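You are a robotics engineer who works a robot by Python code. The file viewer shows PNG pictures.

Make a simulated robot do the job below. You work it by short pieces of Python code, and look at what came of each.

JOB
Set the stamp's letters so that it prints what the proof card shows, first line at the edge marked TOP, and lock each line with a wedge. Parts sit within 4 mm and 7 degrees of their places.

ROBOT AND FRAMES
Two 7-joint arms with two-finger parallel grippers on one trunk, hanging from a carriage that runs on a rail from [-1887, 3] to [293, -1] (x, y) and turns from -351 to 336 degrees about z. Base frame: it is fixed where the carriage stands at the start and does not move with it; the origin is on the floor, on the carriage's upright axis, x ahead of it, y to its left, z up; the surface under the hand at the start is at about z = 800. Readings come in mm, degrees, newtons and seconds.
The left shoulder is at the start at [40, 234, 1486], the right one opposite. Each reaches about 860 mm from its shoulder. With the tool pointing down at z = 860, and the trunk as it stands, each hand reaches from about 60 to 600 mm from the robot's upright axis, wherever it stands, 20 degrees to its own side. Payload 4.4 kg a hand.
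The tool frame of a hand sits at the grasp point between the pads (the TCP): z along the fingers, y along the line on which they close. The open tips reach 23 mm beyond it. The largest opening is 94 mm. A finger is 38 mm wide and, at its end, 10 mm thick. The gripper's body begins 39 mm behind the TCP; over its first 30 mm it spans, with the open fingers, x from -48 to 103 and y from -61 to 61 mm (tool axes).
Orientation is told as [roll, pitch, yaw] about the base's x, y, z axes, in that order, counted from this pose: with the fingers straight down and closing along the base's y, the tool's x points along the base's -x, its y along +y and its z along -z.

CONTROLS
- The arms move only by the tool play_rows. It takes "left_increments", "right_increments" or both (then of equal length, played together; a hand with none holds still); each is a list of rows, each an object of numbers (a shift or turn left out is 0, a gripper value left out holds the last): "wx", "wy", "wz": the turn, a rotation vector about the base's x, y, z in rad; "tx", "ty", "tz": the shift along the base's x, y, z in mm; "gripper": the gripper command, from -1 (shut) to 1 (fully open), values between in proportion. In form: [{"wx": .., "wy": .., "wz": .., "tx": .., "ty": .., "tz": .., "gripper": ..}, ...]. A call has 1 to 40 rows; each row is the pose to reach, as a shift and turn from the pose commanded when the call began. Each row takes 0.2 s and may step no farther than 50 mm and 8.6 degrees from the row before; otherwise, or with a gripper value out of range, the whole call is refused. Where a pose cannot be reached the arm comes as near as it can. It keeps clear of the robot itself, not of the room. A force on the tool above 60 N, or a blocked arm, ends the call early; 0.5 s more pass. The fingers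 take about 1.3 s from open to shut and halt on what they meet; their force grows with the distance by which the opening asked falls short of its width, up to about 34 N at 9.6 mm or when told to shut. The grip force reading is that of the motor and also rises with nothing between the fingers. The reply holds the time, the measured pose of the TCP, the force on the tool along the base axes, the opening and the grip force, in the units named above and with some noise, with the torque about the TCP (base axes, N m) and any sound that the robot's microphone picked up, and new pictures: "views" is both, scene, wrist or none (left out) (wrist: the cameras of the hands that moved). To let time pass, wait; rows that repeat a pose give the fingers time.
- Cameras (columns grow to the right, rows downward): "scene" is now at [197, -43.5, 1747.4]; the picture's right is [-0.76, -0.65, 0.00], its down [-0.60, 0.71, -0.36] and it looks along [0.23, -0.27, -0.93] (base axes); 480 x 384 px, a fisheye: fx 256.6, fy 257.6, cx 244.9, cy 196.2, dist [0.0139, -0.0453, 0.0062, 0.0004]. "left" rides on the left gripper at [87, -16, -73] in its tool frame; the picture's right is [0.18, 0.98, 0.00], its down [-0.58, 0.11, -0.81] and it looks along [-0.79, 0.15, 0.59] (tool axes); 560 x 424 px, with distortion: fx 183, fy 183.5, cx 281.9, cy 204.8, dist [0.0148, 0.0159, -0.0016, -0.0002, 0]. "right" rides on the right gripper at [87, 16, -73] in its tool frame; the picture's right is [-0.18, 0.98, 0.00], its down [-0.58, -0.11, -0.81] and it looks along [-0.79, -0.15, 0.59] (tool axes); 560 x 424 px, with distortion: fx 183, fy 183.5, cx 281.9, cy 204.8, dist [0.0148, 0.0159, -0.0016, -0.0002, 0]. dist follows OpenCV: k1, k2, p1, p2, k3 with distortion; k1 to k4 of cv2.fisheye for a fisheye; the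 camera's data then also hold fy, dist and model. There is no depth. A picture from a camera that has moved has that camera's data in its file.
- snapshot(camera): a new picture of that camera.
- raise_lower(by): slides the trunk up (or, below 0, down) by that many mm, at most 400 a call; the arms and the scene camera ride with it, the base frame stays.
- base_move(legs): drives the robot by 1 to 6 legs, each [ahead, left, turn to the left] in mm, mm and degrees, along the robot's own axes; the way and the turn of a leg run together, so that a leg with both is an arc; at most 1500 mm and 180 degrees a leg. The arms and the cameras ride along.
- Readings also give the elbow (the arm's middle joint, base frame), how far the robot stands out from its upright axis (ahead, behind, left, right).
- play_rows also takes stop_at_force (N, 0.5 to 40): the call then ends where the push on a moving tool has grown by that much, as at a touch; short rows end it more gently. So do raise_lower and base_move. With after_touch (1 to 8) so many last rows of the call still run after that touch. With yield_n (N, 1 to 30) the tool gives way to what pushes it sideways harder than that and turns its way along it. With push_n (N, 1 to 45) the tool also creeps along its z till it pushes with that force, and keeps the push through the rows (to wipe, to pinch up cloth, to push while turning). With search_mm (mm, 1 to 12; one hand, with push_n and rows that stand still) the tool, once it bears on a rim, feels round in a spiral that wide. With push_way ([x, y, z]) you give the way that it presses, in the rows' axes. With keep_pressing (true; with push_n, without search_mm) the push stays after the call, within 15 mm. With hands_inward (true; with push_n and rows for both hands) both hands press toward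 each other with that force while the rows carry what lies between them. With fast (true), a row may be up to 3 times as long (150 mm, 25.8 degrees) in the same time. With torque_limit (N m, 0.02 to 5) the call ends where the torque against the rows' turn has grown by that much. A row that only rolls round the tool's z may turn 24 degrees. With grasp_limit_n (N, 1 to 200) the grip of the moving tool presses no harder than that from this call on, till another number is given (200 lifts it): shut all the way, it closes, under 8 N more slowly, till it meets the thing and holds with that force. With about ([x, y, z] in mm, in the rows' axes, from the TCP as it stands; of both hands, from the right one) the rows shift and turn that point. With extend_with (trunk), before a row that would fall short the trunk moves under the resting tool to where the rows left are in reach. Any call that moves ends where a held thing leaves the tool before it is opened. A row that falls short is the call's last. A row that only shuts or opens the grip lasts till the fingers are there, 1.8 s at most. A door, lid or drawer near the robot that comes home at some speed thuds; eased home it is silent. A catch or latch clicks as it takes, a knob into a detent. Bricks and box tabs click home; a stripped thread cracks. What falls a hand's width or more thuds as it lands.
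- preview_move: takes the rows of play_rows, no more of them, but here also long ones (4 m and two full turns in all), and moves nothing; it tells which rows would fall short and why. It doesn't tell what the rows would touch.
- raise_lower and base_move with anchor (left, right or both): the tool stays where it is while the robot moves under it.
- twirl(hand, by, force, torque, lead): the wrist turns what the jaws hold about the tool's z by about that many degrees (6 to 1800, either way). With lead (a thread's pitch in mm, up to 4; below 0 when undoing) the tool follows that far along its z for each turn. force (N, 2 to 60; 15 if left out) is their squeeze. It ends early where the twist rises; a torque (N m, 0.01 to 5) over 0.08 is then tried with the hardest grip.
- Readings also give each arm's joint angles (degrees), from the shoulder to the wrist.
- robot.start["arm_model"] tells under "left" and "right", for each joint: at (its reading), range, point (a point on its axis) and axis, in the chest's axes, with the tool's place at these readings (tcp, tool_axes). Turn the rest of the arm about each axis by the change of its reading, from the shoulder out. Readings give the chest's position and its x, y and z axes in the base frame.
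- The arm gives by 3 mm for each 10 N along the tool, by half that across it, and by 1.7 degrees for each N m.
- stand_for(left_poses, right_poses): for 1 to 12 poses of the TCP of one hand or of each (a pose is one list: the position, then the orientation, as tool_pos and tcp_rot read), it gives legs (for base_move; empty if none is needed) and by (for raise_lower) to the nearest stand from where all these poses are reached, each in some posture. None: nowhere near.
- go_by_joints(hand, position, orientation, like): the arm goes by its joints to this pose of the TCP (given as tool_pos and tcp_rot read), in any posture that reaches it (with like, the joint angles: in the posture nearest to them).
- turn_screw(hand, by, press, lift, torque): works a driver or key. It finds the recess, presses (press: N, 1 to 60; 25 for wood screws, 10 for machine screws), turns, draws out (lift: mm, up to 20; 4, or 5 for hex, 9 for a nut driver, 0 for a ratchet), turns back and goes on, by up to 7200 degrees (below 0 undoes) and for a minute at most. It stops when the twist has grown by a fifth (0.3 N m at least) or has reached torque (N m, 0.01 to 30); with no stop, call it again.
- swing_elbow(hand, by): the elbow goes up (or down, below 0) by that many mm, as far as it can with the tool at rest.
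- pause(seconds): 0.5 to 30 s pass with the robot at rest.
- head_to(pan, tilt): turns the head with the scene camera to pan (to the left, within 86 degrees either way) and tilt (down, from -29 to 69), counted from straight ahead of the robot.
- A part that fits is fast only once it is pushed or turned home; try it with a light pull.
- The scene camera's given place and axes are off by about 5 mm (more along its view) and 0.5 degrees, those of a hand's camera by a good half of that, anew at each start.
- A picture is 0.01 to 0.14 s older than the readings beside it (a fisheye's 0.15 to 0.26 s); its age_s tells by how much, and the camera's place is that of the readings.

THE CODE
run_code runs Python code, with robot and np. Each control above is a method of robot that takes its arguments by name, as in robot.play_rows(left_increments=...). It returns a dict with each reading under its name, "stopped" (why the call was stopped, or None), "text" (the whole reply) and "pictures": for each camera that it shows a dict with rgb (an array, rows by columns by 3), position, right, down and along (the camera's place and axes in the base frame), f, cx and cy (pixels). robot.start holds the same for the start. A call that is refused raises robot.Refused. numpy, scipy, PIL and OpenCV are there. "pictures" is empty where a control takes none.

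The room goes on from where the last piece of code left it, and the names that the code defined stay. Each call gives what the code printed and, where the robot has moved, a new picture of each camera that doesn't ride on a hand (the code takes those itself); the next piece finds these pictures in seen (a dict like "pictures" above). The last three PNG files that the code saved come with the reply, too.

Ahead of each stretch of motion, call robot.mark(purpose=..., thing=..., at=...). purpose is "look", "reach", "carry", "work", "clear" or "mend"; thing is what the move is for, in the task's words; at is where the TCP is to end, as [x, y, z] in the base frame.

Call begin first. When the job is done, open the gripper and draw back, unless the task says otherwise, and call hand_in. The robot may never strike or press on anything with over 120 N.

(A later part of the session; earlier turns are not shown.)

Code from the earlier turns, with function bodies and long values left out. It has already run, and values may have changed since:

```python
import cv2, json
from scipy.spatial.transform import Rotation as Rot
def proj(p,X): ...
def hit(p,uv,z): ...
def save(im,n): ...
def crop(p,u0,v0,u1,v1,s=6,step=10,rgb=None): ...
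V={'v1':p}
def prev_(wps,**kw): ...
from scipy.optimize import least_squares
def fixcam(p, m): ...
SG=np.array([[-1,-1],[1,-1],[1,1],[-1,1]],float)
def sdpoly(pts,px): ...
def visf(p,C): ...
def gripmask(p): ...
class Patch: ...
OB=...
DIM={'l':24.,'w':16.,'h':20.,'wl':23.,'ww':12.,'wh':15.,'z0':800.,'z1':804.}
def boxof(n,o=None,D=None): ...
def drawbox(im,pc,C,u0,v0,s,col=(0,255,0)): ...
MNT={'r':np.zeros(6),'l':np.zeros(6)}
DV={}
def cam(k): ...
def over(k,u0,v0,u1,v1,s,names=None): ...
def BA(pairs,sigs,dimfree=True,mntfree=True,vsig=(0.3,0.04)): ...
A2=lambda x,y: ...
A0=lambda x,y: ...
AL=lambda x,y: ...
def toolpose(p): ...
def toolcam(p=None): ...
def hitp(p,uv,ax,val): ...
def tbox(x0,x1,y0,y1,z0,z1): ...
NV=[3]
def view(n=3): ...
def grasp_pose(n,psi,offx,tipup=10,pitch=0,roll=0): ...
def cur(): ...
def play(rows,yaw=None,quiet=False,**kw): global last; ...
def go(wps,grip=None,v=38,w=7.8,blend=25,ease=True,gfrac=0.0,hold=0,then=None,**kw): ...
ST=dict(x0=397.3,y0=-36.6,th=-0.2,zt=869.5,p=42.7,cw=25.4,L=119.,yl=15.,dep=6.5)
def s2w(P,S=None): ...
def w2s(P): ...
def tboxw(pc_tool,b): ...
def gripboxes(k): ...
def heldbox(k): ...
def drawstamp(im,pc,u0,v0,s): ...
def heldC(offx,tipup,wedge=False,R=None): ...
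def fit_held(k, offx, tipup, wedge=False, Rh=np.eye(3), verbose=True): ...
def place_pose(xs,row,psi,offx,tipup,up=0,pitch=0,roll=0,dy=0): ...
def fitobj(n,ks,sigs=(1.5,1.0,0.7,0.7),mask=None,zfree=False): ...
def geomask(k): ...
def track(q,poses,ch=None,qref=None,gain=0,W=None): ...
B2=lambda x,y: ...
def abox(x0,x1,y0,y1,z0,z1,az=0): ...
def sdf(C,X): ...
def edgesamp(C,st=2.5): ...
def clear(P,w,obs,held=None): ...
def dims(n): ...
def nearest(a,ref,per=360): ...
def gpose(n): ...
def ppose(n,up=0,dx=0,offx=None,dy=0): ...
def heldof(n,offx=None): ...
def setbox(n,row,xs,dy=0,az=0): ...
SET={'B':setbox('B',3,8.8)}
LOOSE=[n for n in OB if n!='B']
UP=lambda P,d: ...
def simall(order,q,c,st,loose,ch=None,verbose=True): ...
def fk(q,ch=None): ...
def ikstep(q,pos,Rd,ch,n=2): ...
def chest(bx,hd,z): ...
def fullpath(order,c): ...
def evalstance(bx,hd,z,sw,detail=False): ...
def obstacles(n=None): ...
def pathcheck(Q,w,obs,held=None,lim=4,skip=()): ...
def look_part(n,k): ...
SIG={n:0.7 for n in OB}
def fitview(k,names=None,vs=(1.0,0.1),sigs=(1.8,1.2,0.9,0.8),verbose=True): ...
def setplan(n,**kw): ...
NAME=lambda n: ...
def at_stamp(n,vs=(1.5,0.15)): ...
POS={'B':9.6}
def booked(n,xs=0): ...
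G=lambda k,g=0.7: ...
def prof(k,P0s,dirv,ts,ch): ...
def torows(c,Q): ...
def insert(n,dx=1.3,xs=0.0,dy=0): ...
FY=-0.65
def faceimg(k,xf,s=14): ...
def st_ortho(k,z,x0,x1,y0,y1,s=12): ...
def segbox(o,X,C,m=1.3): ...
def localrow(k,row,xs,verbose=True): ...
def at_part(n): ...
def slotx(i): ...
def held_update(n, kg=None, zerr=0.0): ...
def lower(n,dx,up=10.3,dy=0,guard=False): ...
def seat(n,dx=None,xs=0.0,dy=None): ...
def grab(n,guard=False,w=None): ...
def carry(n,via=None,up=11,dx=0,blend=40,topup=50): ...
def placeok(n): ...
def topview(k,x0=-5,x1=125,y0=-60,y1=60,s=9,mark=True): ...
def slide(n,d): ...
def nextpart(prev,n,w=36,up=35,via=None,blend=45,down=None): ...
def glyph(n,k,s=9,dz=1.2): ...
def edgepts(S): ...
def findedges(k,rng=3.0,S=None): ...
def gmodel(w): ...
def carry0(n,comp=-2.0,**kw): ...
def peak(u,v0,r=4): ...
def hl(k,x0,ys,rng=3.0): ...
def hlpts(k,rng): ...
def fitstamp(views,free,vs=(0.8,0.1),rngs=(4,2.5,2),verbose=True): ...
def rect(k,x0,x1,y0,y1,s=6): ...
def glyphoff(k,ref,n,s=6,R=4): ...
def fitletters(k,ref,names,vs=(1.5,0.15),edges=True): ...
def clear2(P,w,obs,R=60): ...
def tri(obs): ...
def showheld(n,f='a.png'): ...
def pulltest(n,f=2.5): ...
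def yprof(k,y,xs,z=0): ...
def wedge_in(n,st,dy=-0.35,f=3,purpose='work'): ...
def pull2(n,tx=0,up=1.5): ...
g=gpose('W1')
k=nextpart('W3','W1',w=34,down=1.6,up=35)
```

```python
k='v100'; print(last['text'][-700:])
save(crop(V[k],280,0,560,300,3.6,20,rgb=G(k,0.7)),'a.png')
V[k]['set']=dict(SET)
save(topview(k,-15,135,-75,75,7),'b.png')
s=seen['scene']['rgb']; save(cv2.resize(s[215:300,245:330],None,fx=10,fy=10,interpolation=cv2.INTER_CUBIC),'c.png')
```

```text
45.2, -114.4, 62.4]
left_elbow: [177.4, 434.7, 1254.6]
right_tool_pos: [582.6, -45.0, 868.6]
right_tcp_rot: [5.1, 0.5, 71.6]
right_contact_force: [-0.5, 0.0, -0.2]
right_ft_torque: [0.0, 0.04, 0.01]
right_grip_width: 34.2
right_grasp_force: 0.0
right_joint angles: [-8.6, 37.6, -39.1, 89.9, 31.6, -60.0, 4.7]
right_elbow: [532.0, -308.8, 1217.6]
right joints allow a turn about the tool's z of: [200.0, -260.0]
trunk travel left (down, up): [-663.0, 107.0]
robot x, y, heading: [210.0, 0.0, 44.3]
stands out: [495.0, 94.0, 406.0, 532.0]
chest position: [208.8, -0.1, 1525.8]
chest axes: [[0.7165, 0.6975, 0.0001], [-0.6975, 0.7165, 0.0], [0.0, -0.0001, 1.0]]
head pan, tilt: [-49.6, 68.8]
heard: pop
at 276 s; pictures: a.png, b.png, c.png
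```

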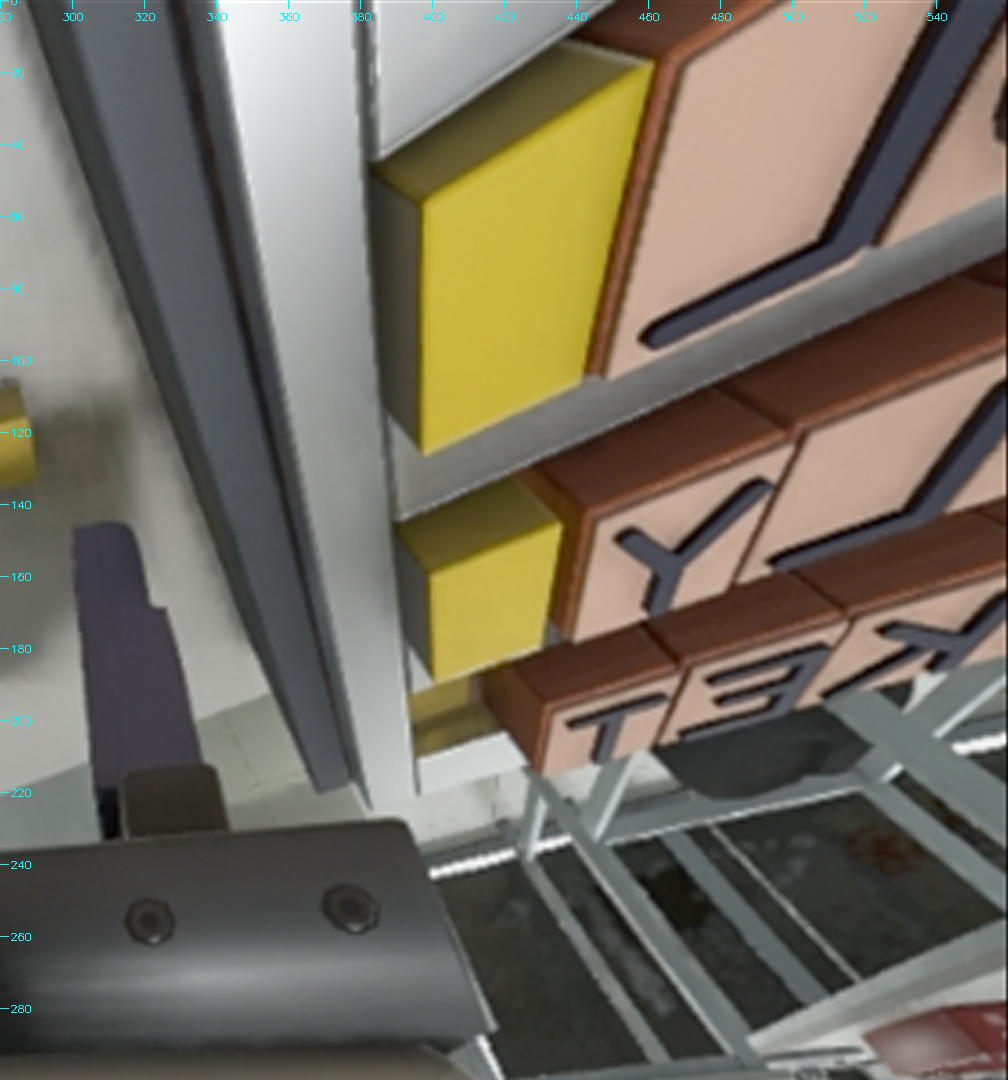

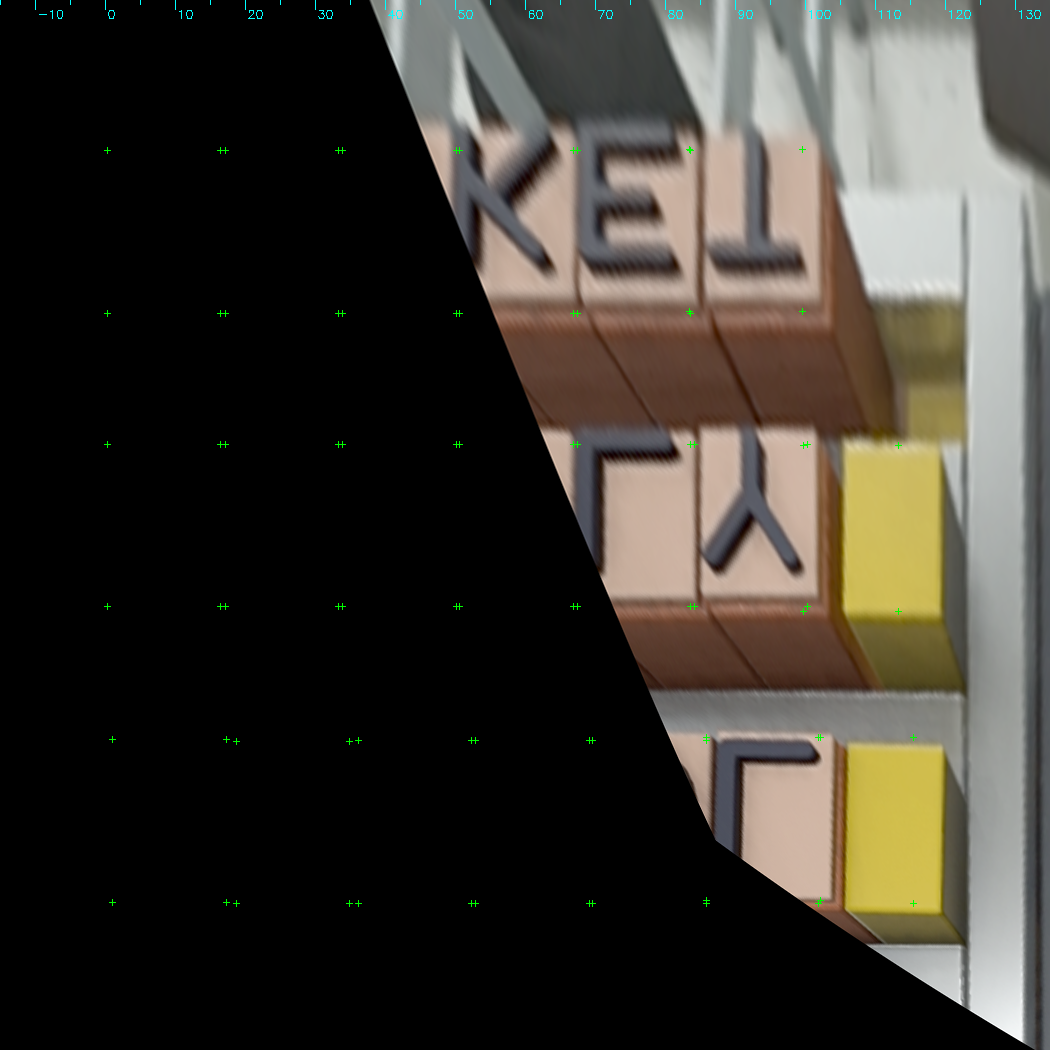

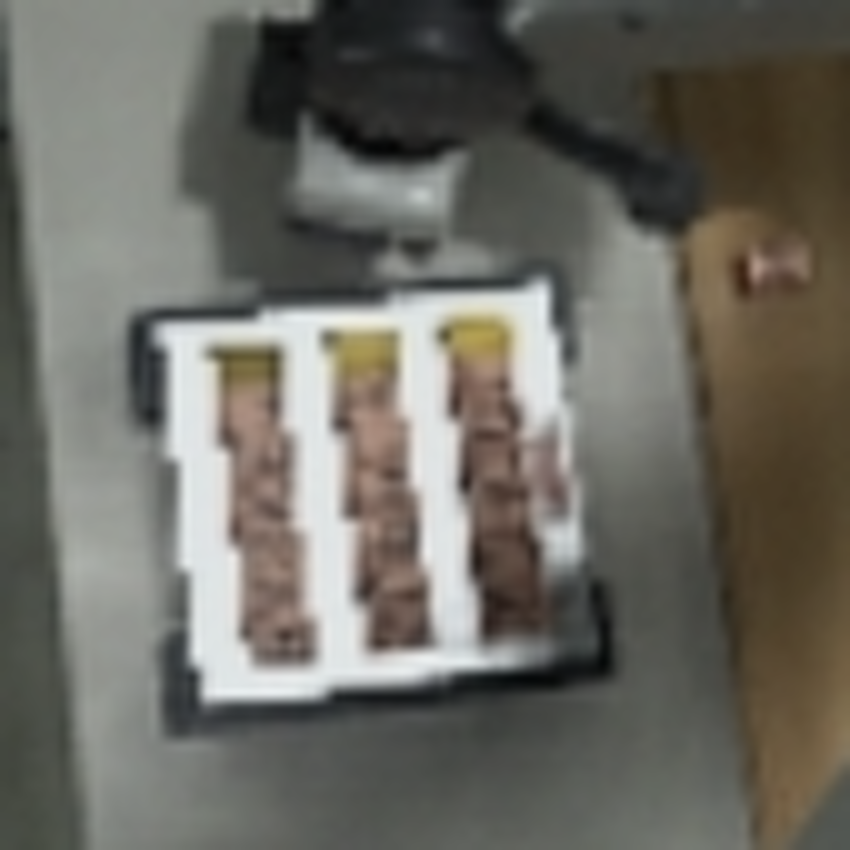

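```python
k='v100'; dv_w=DV[k].copy(); print('cur by wedge',cur().round(2))
SET['W2']=setbox('W2',1,109.3,0); SET['W3']=setbox('W3',2,109.3,0); V[k]['set']=dict(SET)
DV[k]=np.zeros(6); fitstamp([k],[],vs=(1.5,0.15),rngs=(6,4,2.5,2)); print('cur by stamp',cur().round(2), w2s(cam(k)['position']).round(1))
im=drawstamp(crop(V[k],320,0,520,240,4.5,20,rgb=G(k,0.7)),cam(k),320,0,4.5)
for m in ('W2','W3','L2','Y','T'): drawbox(im,cam(k),SET[m],320,0,4.5)
save(im,'a.png')
c=cam(k)
W2c=[[397.2,57.2],[461.1,17.8],[442.8,105.0],[397.5,126.7]]; W3c=[[398.9,159.4],[436.1,145.6],[430.8,179.4],[400.6,190.0]]
for z in (8.3,9.5,10.5):
    print(z,w2s(hit(c,W2c,ST['zt']+z))[:,:2].round(1).tolist(),w2s(hit(c,W3c,ST['zt']+z))[:,:2].round(1).tolist())
print('rib level',w2s(hit(c,[[383.3,46.7],[437.2,11.1],[389.5,145.2],[423.5,133]],ST['zt']))[:,:2].round(1).tolist())
```

```text
cur by wedge [582.54 -45.54 871.87  71.53   0.52   5.11]
v100 n [16  0 11  7  0  5  0 29] mad 0.22 DV [ 2.55 -0.57 -1.63 -0.02  0.04  0.06]
cur by stamp [580.07 -46.76 871.33  71.47   0.44   5.11] [142.6 -89.4  73.3]
8.3 [[115.6, -54.6], [101.2, -54.3], [101.1, -29.7], [115.8, -29.7]] [[115.7, -10.6], [100.9, -9.5], [100.7, 15.6], [115.4, 15.4]]
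9.5 [[116.1, -55.3], [102.0, -54.9], [101.9, -30.8], [116.3, -30.8]] [[116.2, -12.0], [101.7, -11.0], [101.5, 13.7], [115.9, 13.5]]
10.5 [[116.5, -55.8], [102.6, -55.4], [102.5, -31.7], [116.7, -31.7]] [[116.6, -13.3], [102.3, -12.2], [102.1, 12.1], [116.3, 11.9]]
rib level [[116.0, -55.6], [102.3, -55.4], [116.1, -13.4], [101.7, -11.5]]
at 276 s; pictures: a.png
```

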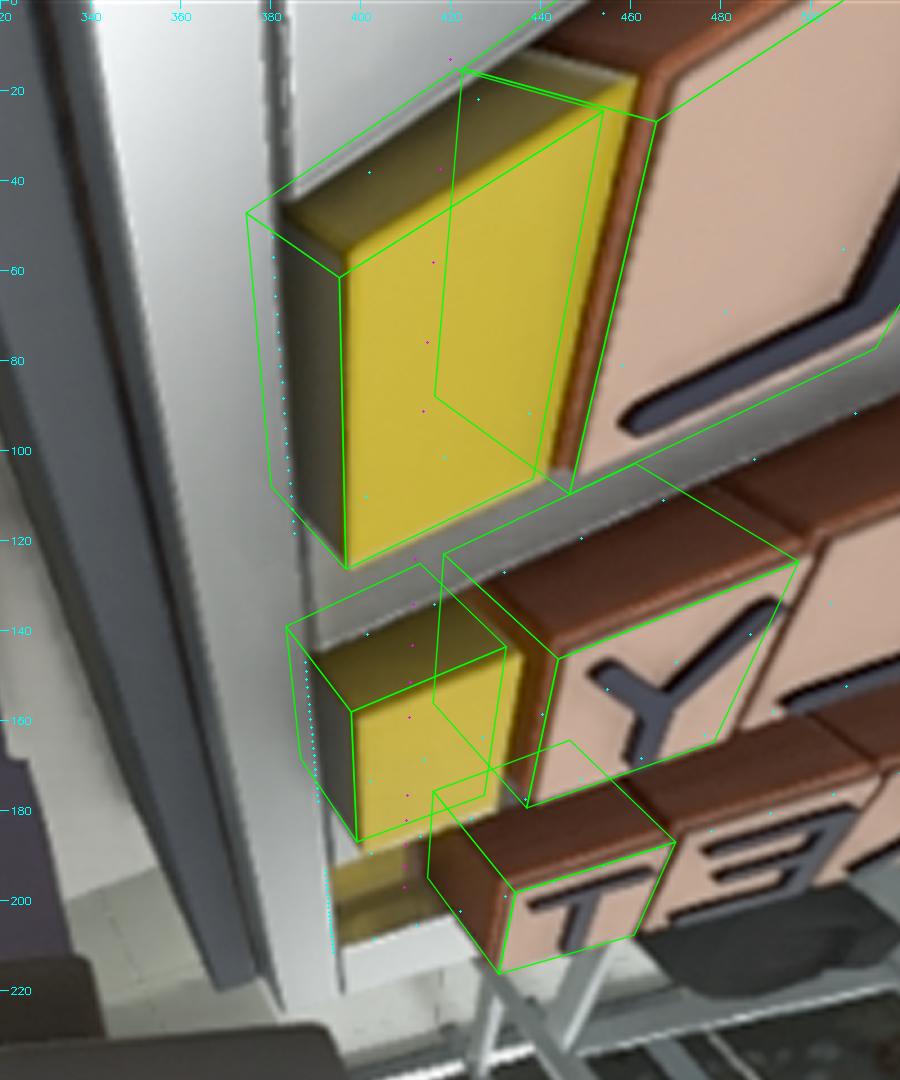

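```python
print(DIM)
k='v100'; dv_s=DV[k].copy(); DIM0=dict(DIM); OB0=list(OB['W1'])
ims=[]
for dims_ in ((23.68,13.58,15.66),(24.2,14.2,17.2)):
    DIM['wl'],DIM['ww'],DIM['wh']=dims_
    DV[k]=np.zeros(6); OB['W1']=list(OB0); SIG['W1']=3.0; fitview(k,names=['W1'],vs=(0.1,0.02)); print(OB['W1'])
    a=crop(V[k],245,95,305,150,9,10,rgb=G(k,0.6)); drawbox(a,cam(k),boxof('W1'),245,95,9)
    q='v86'; SIG['W1']=3.0; o=list(OB['W1']); d86=DV[q].copy(); fitview(q,names=['W1'],vs=(0.1,0.02)); print(OB['W1'])
    b=crop(V[q],350,92,410,147,9,10,rgb=G(q,0.6)); drawbox(b,cam(q),boxof('W1'),350,92,9); OB['W1']=o; DV[q]=d86
    ims.append(np.concatenate([np.asarray(a),np.asarray(b)],1))
save(np.concatenate(ims,0),'a.png')
```

```text
{'l': np.float64(23.22484210402066), 'w': np.float64(16.18291199365832), 'h': np.float64(19.33777895547785), 'wl': np.float64(23.677987745466442), 'ww': np.float64(13.577078761904142), 'wh': np.float64(15.661434945248933), 'z0': np.float64(798.742879556346), 'z1': np.float64(809.5084845703632)}
v100 DV [0.01 0.03 0.   0.   0.   0.  ] {'W1': [0.4, -1.7, 0.1]}
[np.float64(574.6696161180352), np.float64(-59.53325575731571), np.float64(-17.372885070289787), 0]
v86 DV [-0.   -0.04  0.05  0.01 -0.01 -0.  ] {'W1': [-3.0, 1.5, -1.1]}
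[np.float64(571.6951911939209), np.float64(-58.00553243266348), np.float64(-18.473152184057504), 0]
v100 DV [ 0.01  0.05 -0.03  0.    0.    0.  ] {'W1': [0.2, -2.3, -0.4]}
[np.float64(574.4819160078724), np.float64(-60.1324825102151), np.float64(-17.895920048680225), 0]
v86 DV [-0.    0.1  -0.04  0.    0.    0.  ] {'W1': [-2.2, 1.6, -1.2]}
[np.float64(572.302579933406), np.float64(-58.509987281909495), np.float64(-19.064203962505918), 0]
at 276 s; pictures: a.png
```

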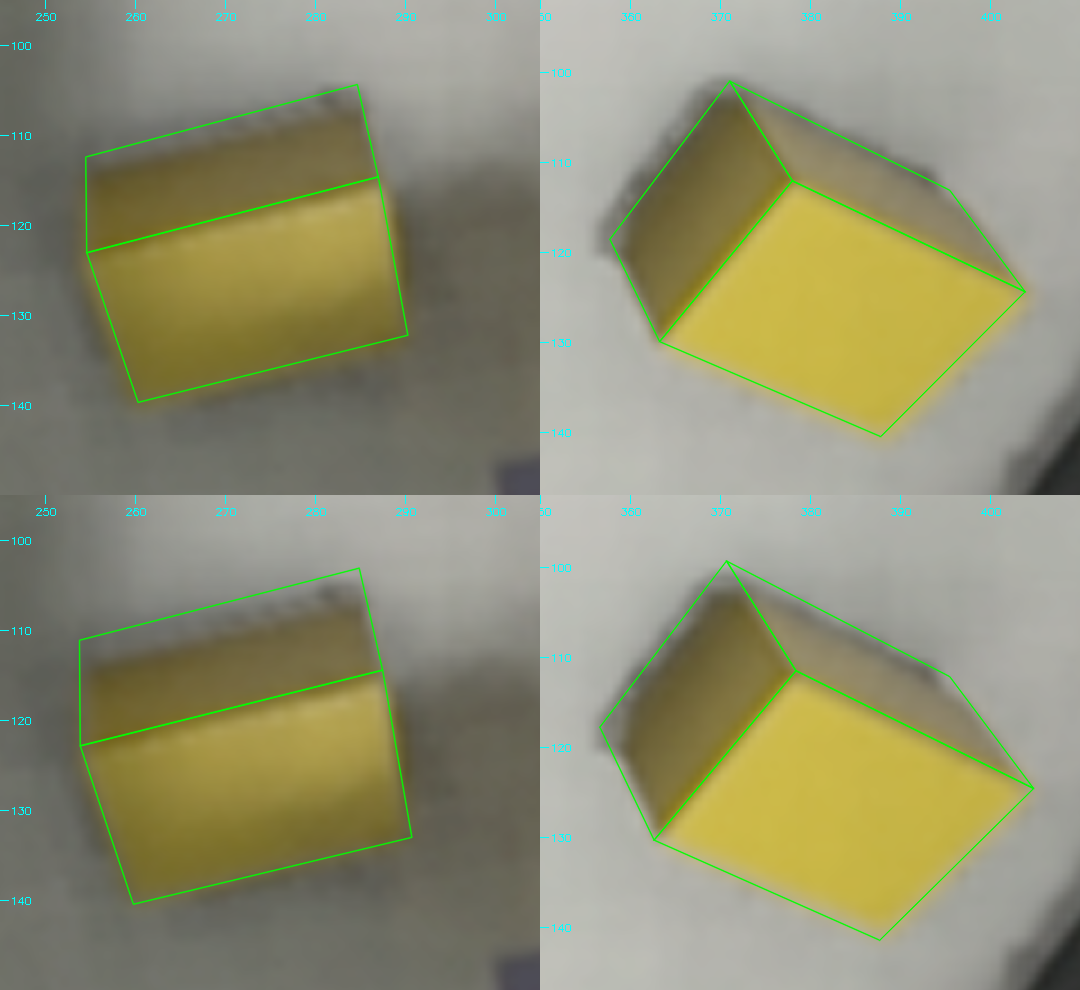

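```python
k='v100'; DIM['wl'],DIM['ww'],DIM['wh']=24.0,14.1,16.8
DV[k]=dv_s.copy(); c=cam(k)
top=hit(c,[[254.3,123.2],[287.6,115.3],[290.6,132.6],[260.2,140.2]],DIM['z0']+16.8); print(top.round(1), np.linalg.norm(top[0]-top[1]),np.linalg.norm(top[3]-top[2]),np.linalg.norm(top[1]-top[2]))
m=top.mean(0); d=(top[0]-top[1])+(top[3]-top[2]); az=np.degrees(np.arctan2(d[1],d[0])); print(m,az)
OB['W1'][:3]=[m[0],m[1],az]
SET['W2']=setbox('W2',1,109.2,0); SET['W3']=setbox('W3',2,109.2,0)
setplan('W1',tu=11.3,offx=13.6)
g=gpose('W1'); print(cur().round(1),g.round(1),[(float(a),b,c) for a,b,c in clear(g,34,obstacles('W1'))[:4]])
for u in (10,20,30): print(u,[(float(a),b,c) for a,b,c in clear(UP(g,u),34,obstacles('W1'))[:2]])
```

```text
[[581.  -69.8 815.5]
 [558.1 -62.1 815.5]
 [562.2 -49.4 815.5]
 [585.1 -56.5 815.5]] 24.196723793726868 24.021948143216946 13.36496532116734
[571.60850992 -59.46001852 815.54287956] -18.00662280997847
[580.1 -46.8 871.3  71.5   0.4   5.1] [577.1 -46.9 833.   72.    0.    5. ] [(5.6, 'body', 'frame'), (6.2, 'f-0', 'table'), (7.0, 'f+1', 'holder'), (7.6, 'f+2', 'holder')]
10 [(7.0, 'f+1', 'holder'), (8.4, 'f+0', 'holder')]
20 [(7.0, 'f+1', 'holder'), (8.4, 'f+0', 'holder')]
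30 [(8.4, 'f+0', 'holder'), (9.3, 'f+1', 'holder')]
at 276 s; pictures: none, as the robot has not moved
```

```python
ok=grab('W1',guard=True); print(ok,last['stopped'],last['right_contact_force'],last['right_tool_pos'])
k='v%d'%(NV[0]-1); showheld('W1'); V[k]['set']=dict(SET); fitstamp([k],[],vs=(1.5,0.15),rngs=(6,4,2.5,2)); print(cur().round(2), (cur()-gpose('W1')).round(2))
save(crop(V[k],200,60,560,300,3,20,rgb=G(k,0.7)),'b.png')
```

```text
NOTE ['left_mean force: [-0.03, -0.08, 0.14]', 'right_mean force: [0.05, -0.05, 0.62]']
   grasped w 23.3 g 20.9 at [ 3.25  0.41 -0.36  0.01 -0.16 -0.3 ] ze -0.07
   in hand offx 19.00 (plan 13.60) tu 11.23
True None [-0.6, 0.1, 1.5] [580.0, -44.8, 832.3]
v101 n [4 0 0 0 2 7] mad 0.12 DV [ 0.08  0.02  0.18  0.   -0.01 -0.01]
[580.37 -46.38 832.56  72.    -0.15   4.69] [ 1.59 -4.56 -0.38  0.01 -0.15 -0.31]
at 279 s; pictures: scene, a.png, b.png
```

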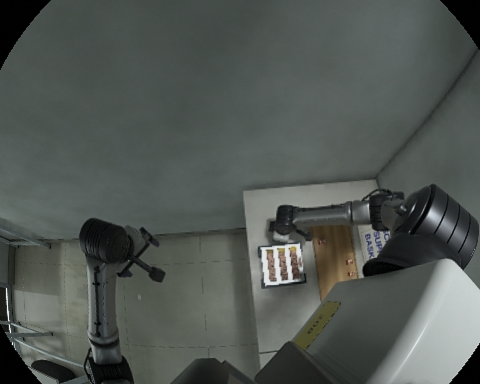

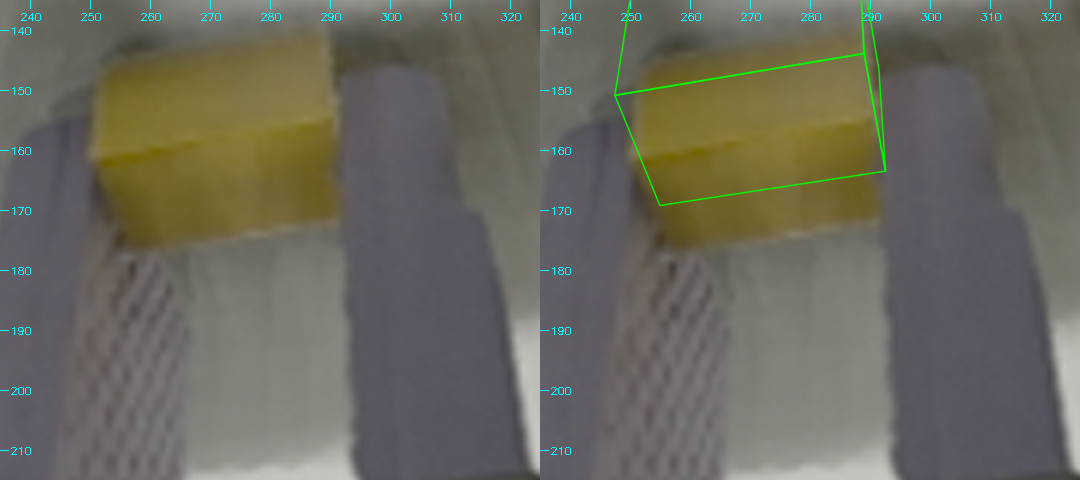

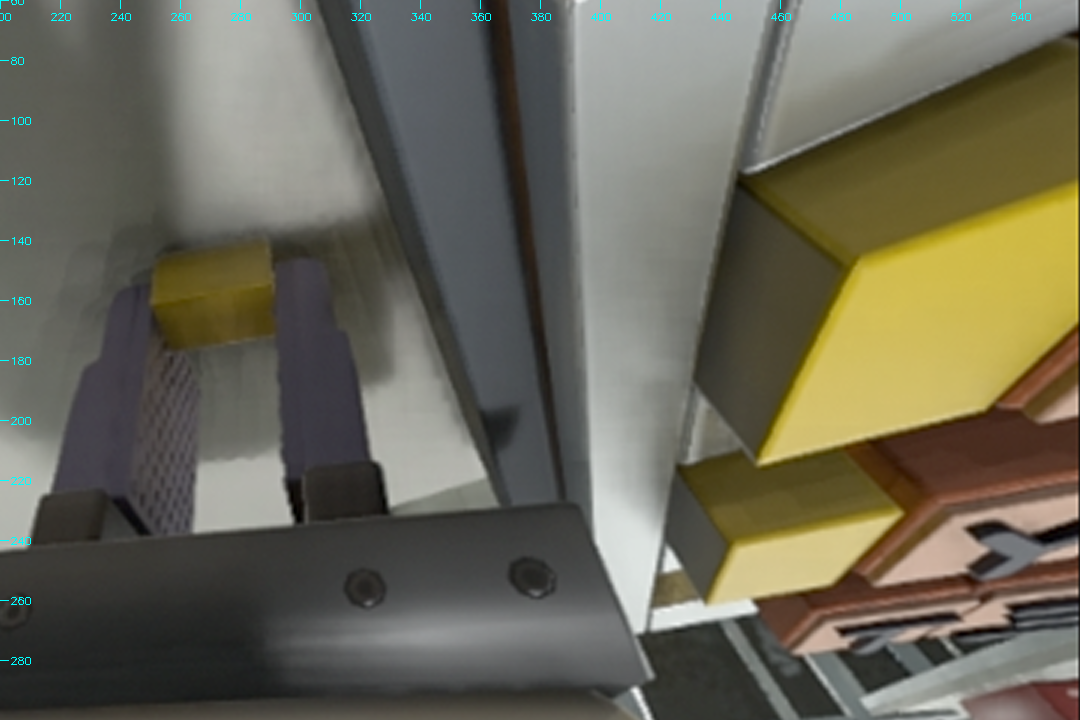

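```python
k='v101'; tc=toolcam(V[k])
save(crop(V[k],240,130,305,185,16,5,rgb=G(k,0.6)),'a.png')
uvs=np.array([[250.3,162],[290.5,154.3],[256,177],[292,171],[252.5,145.5],[289.5,140]])
def corners(x,l=24.0,w=14.1):
    ox,y,zt,h,rx,ry,rz=x; P=np.array([[w/2,-l/2,0],[w/2,l/2,0],[-w/2,-l/2,0],[-w/2,l/2,0],[w/2,-l/2,h],[w/2,l/2,h]])
    return Rot.from_rotvec(np.radians([rx,ry,rz])).apply(P)+[ox,y,zt]
for sr in (0.01,4):
    f=lambda x:np.r_[(proj(tc,corners(x))-uvs).ravel()/0.5,x[4:]/sr,(x[1]-FY)/0.5]
    s=least_squares(f,[13.6,FY,17.5,15,0,0,0]); print(s.x.round(2),np.abs(s.fun).max().round(2))
```

```text
[12.26 -1.23 17.   14.37  0.    0.    0.  ] 2.66
[12.11 -1.16 17.19 13.81  1.23  2.9   1.64] 2.28
at 279 s; pictures: a.png
```

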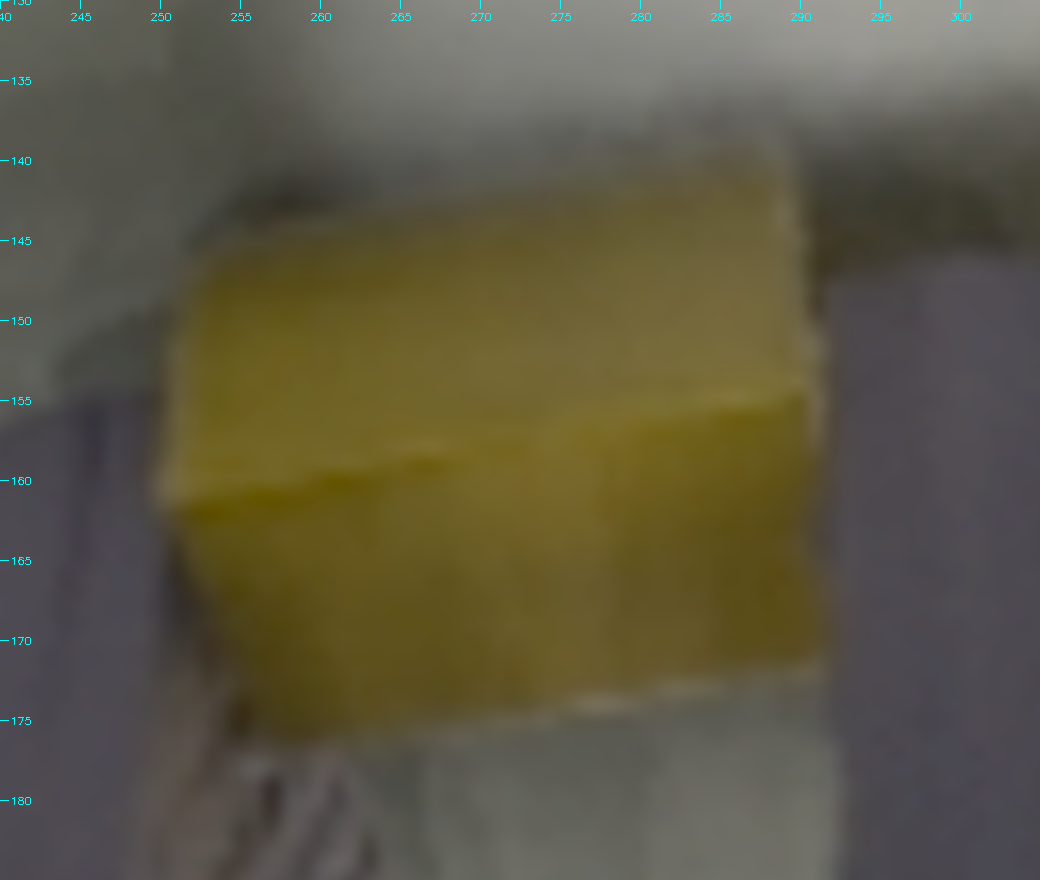

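```python
DIM['wh']=17.0; setplan('W1',offx=12.2,tu=11.2)
c=cur(); p=ppose('W1')
via=[c+[1.5,0,25,0,0,0], np.r_[c[0]-4,c[1]+8,p[2]+28,c[3]-12,0,1.5]]
k=carry('W1',via=via,dx=4.5,up=12,blend=30,topup=44); print((cur()-ppose('W1')).round(2))
save(topview(k,-15,135,-75,75,7),'c.png'); showheld('W1')
```

```text
Traceback (most recent call last):
  File "code137", line 4, in <module>
    k=carry('W1',via=via,dx=4.5,up=12,blend=30,topup=44); print((cur()-ppose('W1')).round(2))
  File "code59", line 21, in carry
    pathcheck(Q,23,obstacles(),heldof(n),lim=-0.1,skip=[('held','table'),('held','tray')]+[(f,t) for f in ('f+0','f-0') for t in ('rimN','rimF','tray','table')])
                   ~~~~~~~~~^^
  File "code27", line 2, in obstacles
    def obstacles(n=None): return {**FIX,**SET,**{m:boxof(m) for m in LOOSE if m!=n}}
                                                    ~~~~~^^^
  File "code9", line 75, in boxof
    return corners(o[0],o[1],z,o[2],*( (D['wl'],D['ww'],D['wh']) if n[0]=='W' else (D['l'],D['w'],D['h'])))
TypeError: corners() takes from 1 to 3 positional arguments but 7 were given
at 279 s; pictures: none, as the robot has not moved
```

```python
import linecache,re
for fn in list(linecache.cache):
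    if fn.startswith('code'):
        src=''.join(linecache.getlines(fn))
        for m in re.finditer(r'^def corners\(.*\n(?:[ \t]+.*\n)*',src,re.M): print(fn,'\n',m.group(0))
print(LOOSE)
```

```text
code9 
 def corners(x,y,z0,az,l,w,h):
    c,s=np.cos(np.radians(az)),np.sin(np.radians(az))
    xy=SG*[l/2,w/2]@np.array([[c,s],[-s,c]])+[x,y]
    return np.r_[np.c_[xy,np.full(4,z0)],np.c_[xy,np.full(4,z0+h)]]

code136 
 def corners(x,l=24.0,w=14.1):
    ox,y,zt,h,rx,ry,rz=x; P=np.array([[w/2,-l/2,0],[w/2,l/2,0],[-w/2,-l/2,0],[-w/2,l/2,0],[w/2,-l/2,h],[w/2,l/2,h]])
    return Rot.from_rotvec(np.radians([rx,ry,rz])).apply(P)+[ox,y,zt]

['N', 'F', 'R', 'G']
at 279 s; pictures: none, as the robot has not moved
```

```python
def corners(x,y,z0,az,l,w,h):
    c,s=np.cos(np.radians(az)),np.sin(np.radians(az))
    xy=SG*[l/2,w/2]@np.array([[c,s],[-s,c]])+[x,y]
    return np.r_[np.c_[xy,np.full(4,z0)],np.c_[xy,np.full(4,z0+h)]]
print(SG, boxof('N').round(0)[:2])
k=carry('W1',via=via,dx=4.5,up=12,blend=30,topup=44); print((cur()-ppose('W1')).round(2))
save(topview(k,-15,135,-75,75,7),'c.png'); showheld('W1')
```

```text
[[-1. -1.]
 [ 1. -1.]
 [ 1.  1.]
 [-1.  1.]] [[ 538. -220.  810.]
 [ 538. -197.  810.]]
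   path: rows 16 clear (np.float64(4.7), 'held', 'frame', [526.0, 7.0, 909.0, -0.0, 0.0, 0.0]) elbow ymin -326 xmax 528 j6 margin 34
t 282.1 stop None | pos [524.9, 8.0, 906.6] rot [0.2, -0.3, -0.2] F [0.7, 0.0, -0.5] w 23.3 g 20.6
   q [-19.8, 15.8, -19.3, 100.6, 7.5, -76.3, 66.2] elbow [394.5, -274.0, 1174.5] out [495.0, 127.0, 406.0, 397.0] []
v102 n [ 2  0  0  0  2 12] mad 0.13 DV [ 1.32  1.03 -1.06 -0.03 -0.01 -0.03]
held {'bot': [0.13, 0.62], 'top': [0.67, 0.14], 'left': [-0.3, 0.48]}
   cur [525.75   9.5  909.68  -0.1   -0.3    0.17] place [521.15   6.91 896.84  -0.19   0.     0.  ]
[ 4.6   2.59 12.83  0.08 -0.3   0.17]
at 282 s; pictures: scene, b.png, c.png, a.png
```

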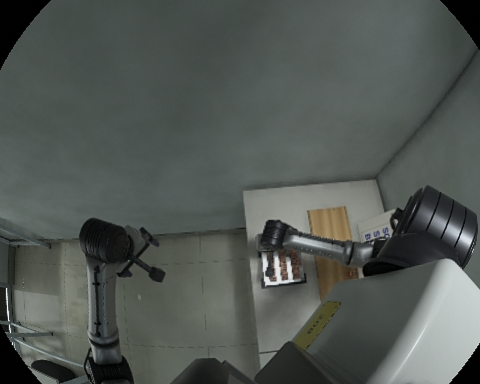

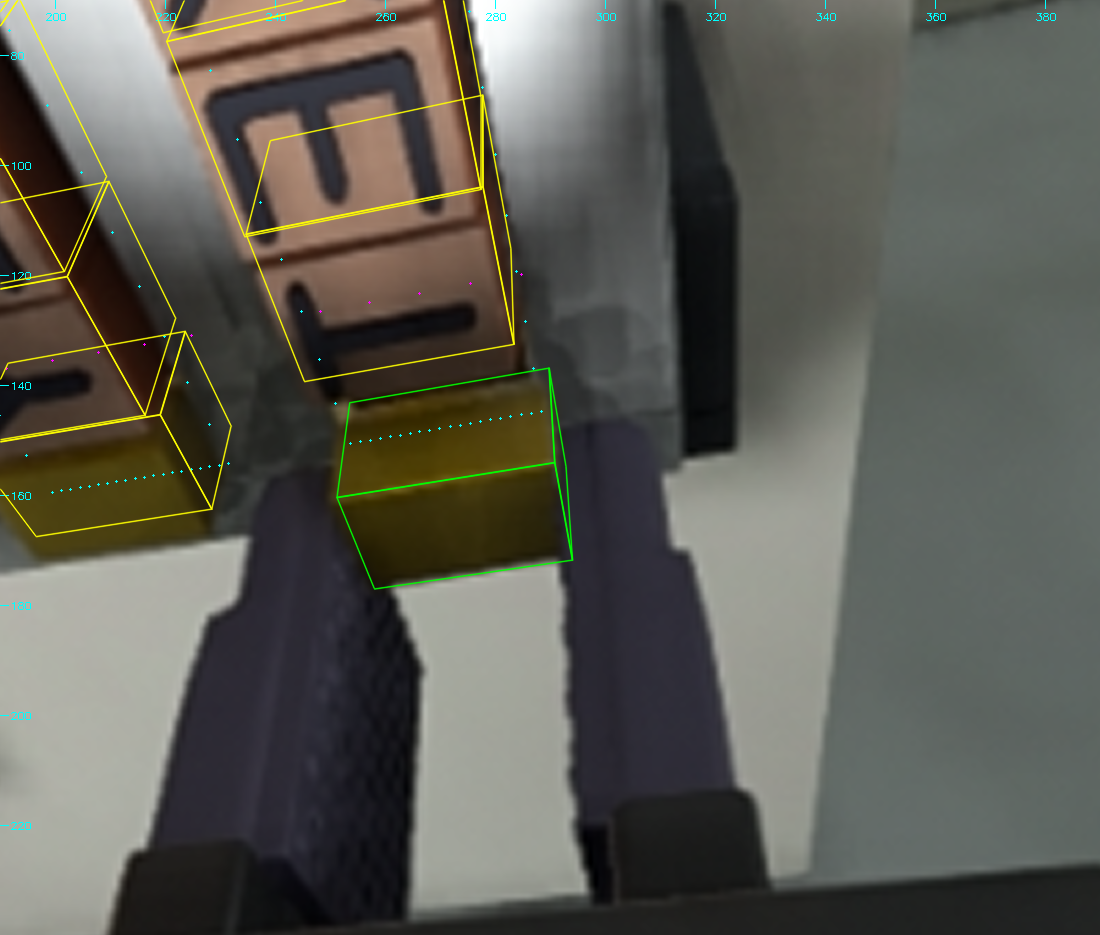

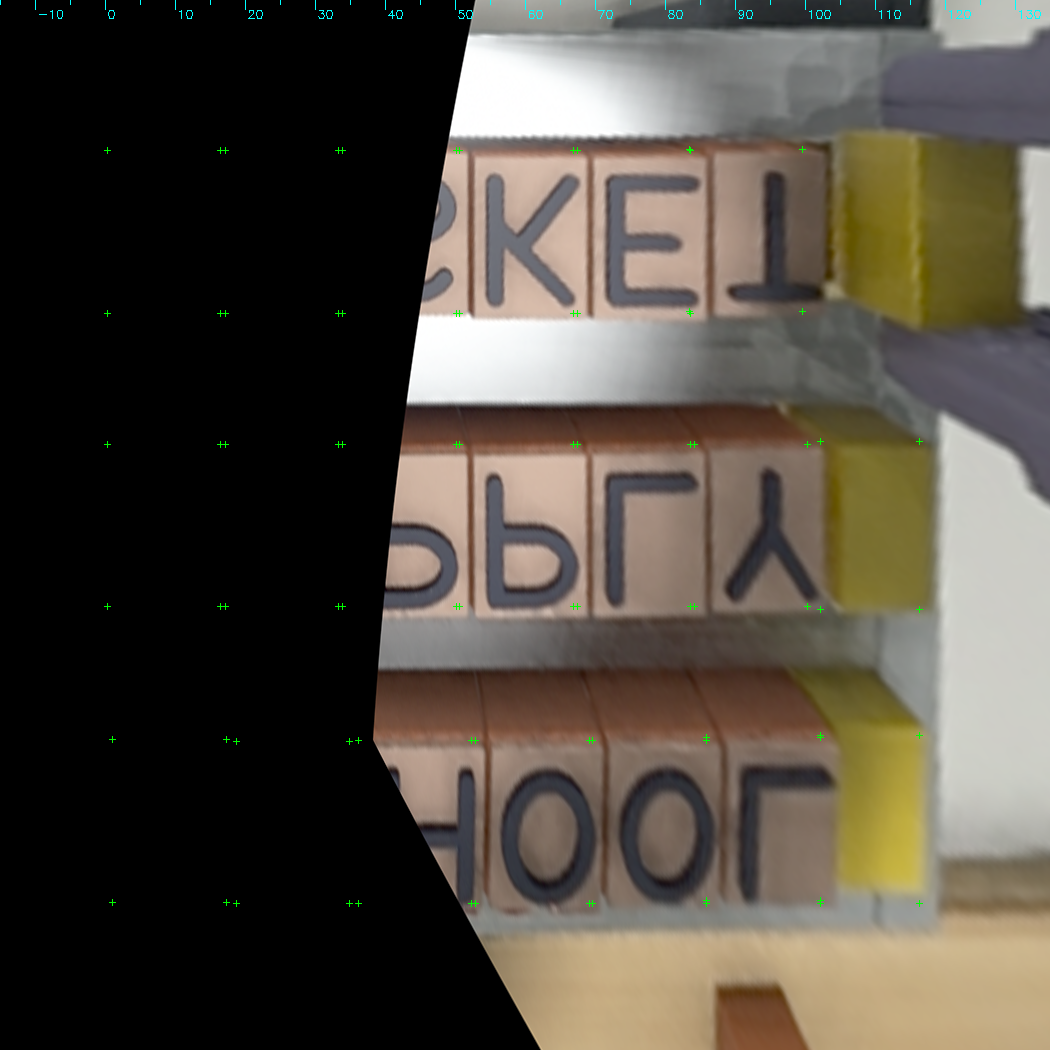

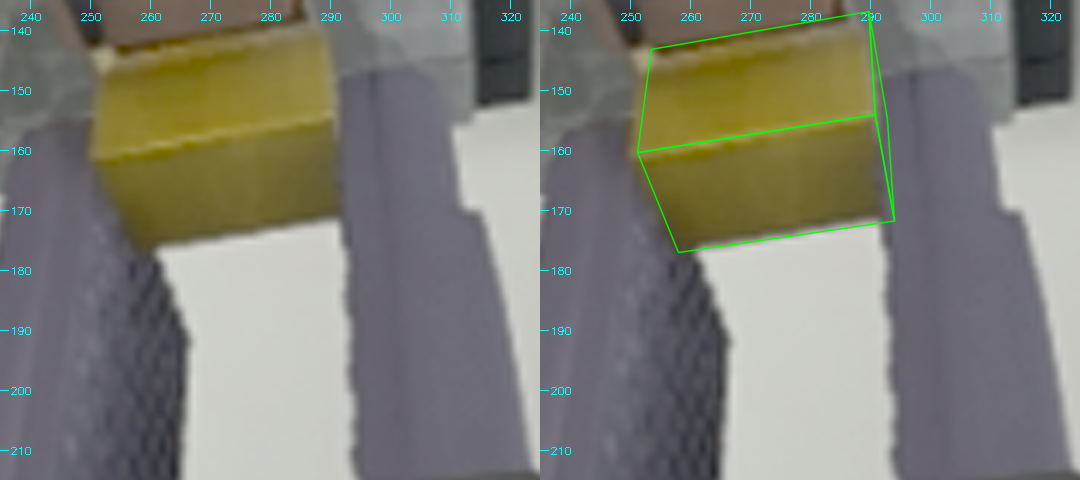

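```python
k='v102'; z=DIM['h']-ST['dep']
app=np.array([[52.0,41.4],[69.3,41.4],[86.3,41.4],[52.1,-1.36],[69.2,-1.36],[86.2,-1.36],[54.3,-43.2],[71.3,-43.2],[88.0,-43.2]])
tru=np.array([[50.35,41.8],[67.1,41.8],[83.85,41.8],[50.35,-0.3],[67.1,-0.3],[83.85,-0.3],[52.0,-42.2],[68.75,-42.2],[85.5,-42.2]])
U=proj(cam(k),s2w(np.c_[app,np.full(9,z)])); Pw=s2w(np.c_[tru,np.full(9,z)])
def f(d):
    pc=fixcam(fixcam(V[k],MNT['r']),d); return np.r_[(proj(pc,Pw)-U).ravel()/0.5,d/np.repeat((2.0,0.2),3)]
s=least_squares(f,DV[k]); DV[k]=s.x; print(s.x.round(2),s.fun.round(1)); print((cur()-ppose('W1')).round(2))
print([(n,np.round(glyphoff(k,'v81',n)[0],2).tolist(),round(glyphoff(k,'v81',n)[1],2)) for n in ['K','E']],[(n,np.round(glyphoff(k,'v91',n)[0],2).tolist(),round(glyphoff(k,'v91',n)[1],2)) for n in ['E','T']])
save(topview(k,35,135,-75,75,7),'c.png')
im=drawstamp(crop(V[k],120,20,340,220,5,20,rgb=G(k,0.55)),cam(k),120,20,5); save(im,'a.png')
```

```text
[ 1.75 -0.77 -1.4   0.04 -0.44 -0.01] [-0.3  0.8 -0.4 -1.2 -0.  -1.   1.7  1.4  1.   0.1  1.  -0.1 -1.4 -0.3 -1.2 -0.6  0.   0.2  0.9 -0.4 -0.7  0.2 -2.2 -0. ]
[ 3.11  2.46 11.46 -0.27 -0.18 -0.04]
[('K', [-1.67, 0.33], 0.88), ('E', [-2.5, 0.33], 0.87)] [('E', [0.83, -0.67], 0.74), ('T', [1.83, -1.0], 0.69)]
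at 282 s; pictures: c.png, a.png
```

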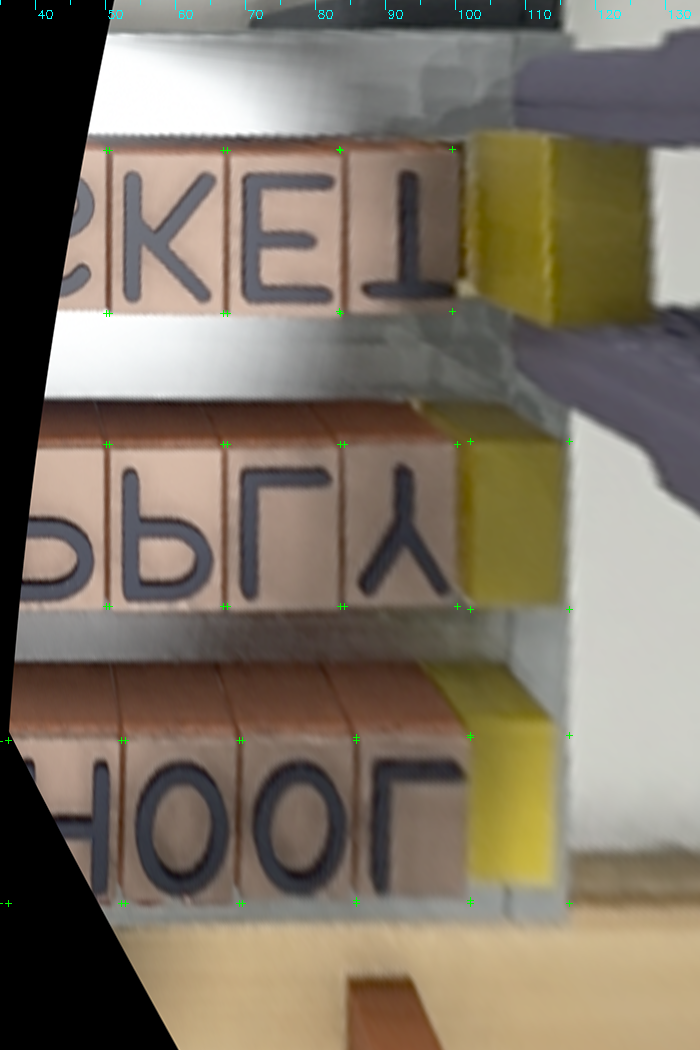

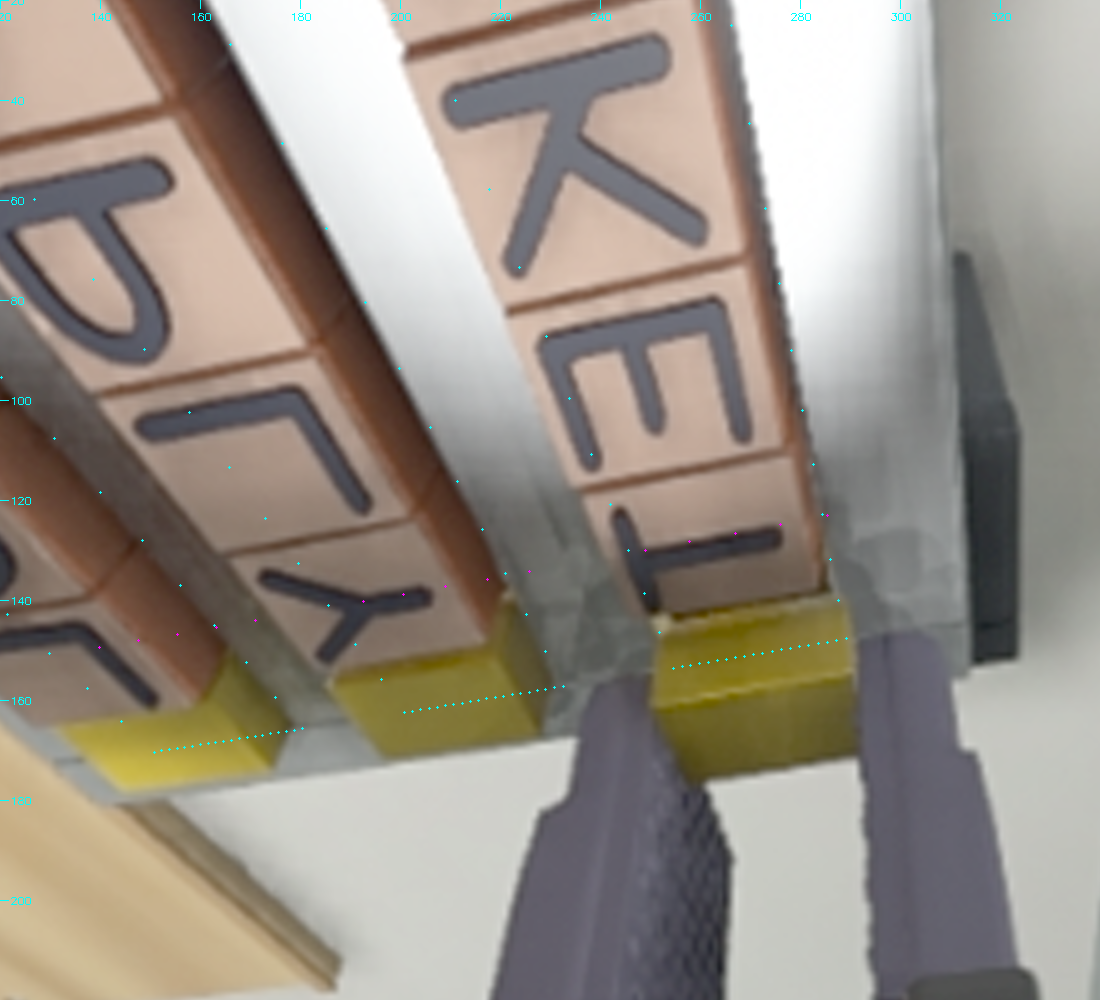

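```python
c_=cam('v102'); zt=w2s(heldbox('v102')[0])[:,2].max(); print(zt, w2s(hit(c_,[[250.3,161.7],[290.5,154.3],[256.5,177],[292.3,171.2]],ST['zt']+zt)).round(1))
def wedge_go(n,st,dy,f,purpose='work'):
    c=cur(); Q=[ppose(n,up=u,dx=d,dy=dy) for u,d in st]
    robot.mark(purpose=purpose,thing=NAME(n),at=[float(x) for x in Q[-1][:3]])
    r=play(torows(c,Q),stop_at_force=f,quiet=True); print('   rows',len(Q),'F',r['right_contact_force'],'w',r['right_grip_width'],r['right_tool_pos'])
    k=view(4); V[k]['held']=heldof(n); V[k]['set']=dict(SET); return k
k=wedge_go('W1',[(10.2,1.0),(9.3,-0.8),(8.6,-1.2),(7.2,-1.2),(5.6,-1.2),(3.8,-1.2),(2.2,-1.1),(0.8,-1.1),(-0.4,-1.1),(-1.4,-1.1),(-2.4,-1.1)],dy=0.05,f=4)
DV[k]=DV['v102'].copy(); fitletters(k,'v102',['K','E','P1','L1','O1'],edges=False); print((cur()-ppose('W1')).round(2)); save(topview(k,35,135,-75,75,7),'c.png'); showheld('W1')
```

```text
21.149021134486816 [[106.6  31.7  21.1]
 [106.   56.3  21.1]
 [119.7  31.5  21.1]
 [119.2  55.4  21.1]]
   rows 11 F [0.2, -0.8, 3.3] w 23.3 [521.5, 6.0, 895.2]
   [('K', [-0.8, -0.3], 0.99), ('E', [-0.7, -0.3], 0.98), ('P1', [-0.3, -0.8], 0.99), ('L1', [-0.2, -0.7], 0.99), ('O1', [-0.2, -1.2], 0.98)] DV [ 1.64 -0.72 -1.06  0.01 -0.16  0.2 ]
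   [('K', [-0.3, 0.2], 0.99), ('E', [-0.3, 0.2], 0.98), ('P1', [0.0, -0.2], 0.99), ('L1', [0.2, 0.0], 0.99), ('O1', [0.2, 0.0], 0.99)] DV [ 1.6  -0.67 -0.99  0.01 -0.16  0.2 ]
[-1.11 -0.39 -0.53 -0.23  0.13  0.19]
at 285 s; pictures: scene, c.png, a.png
```

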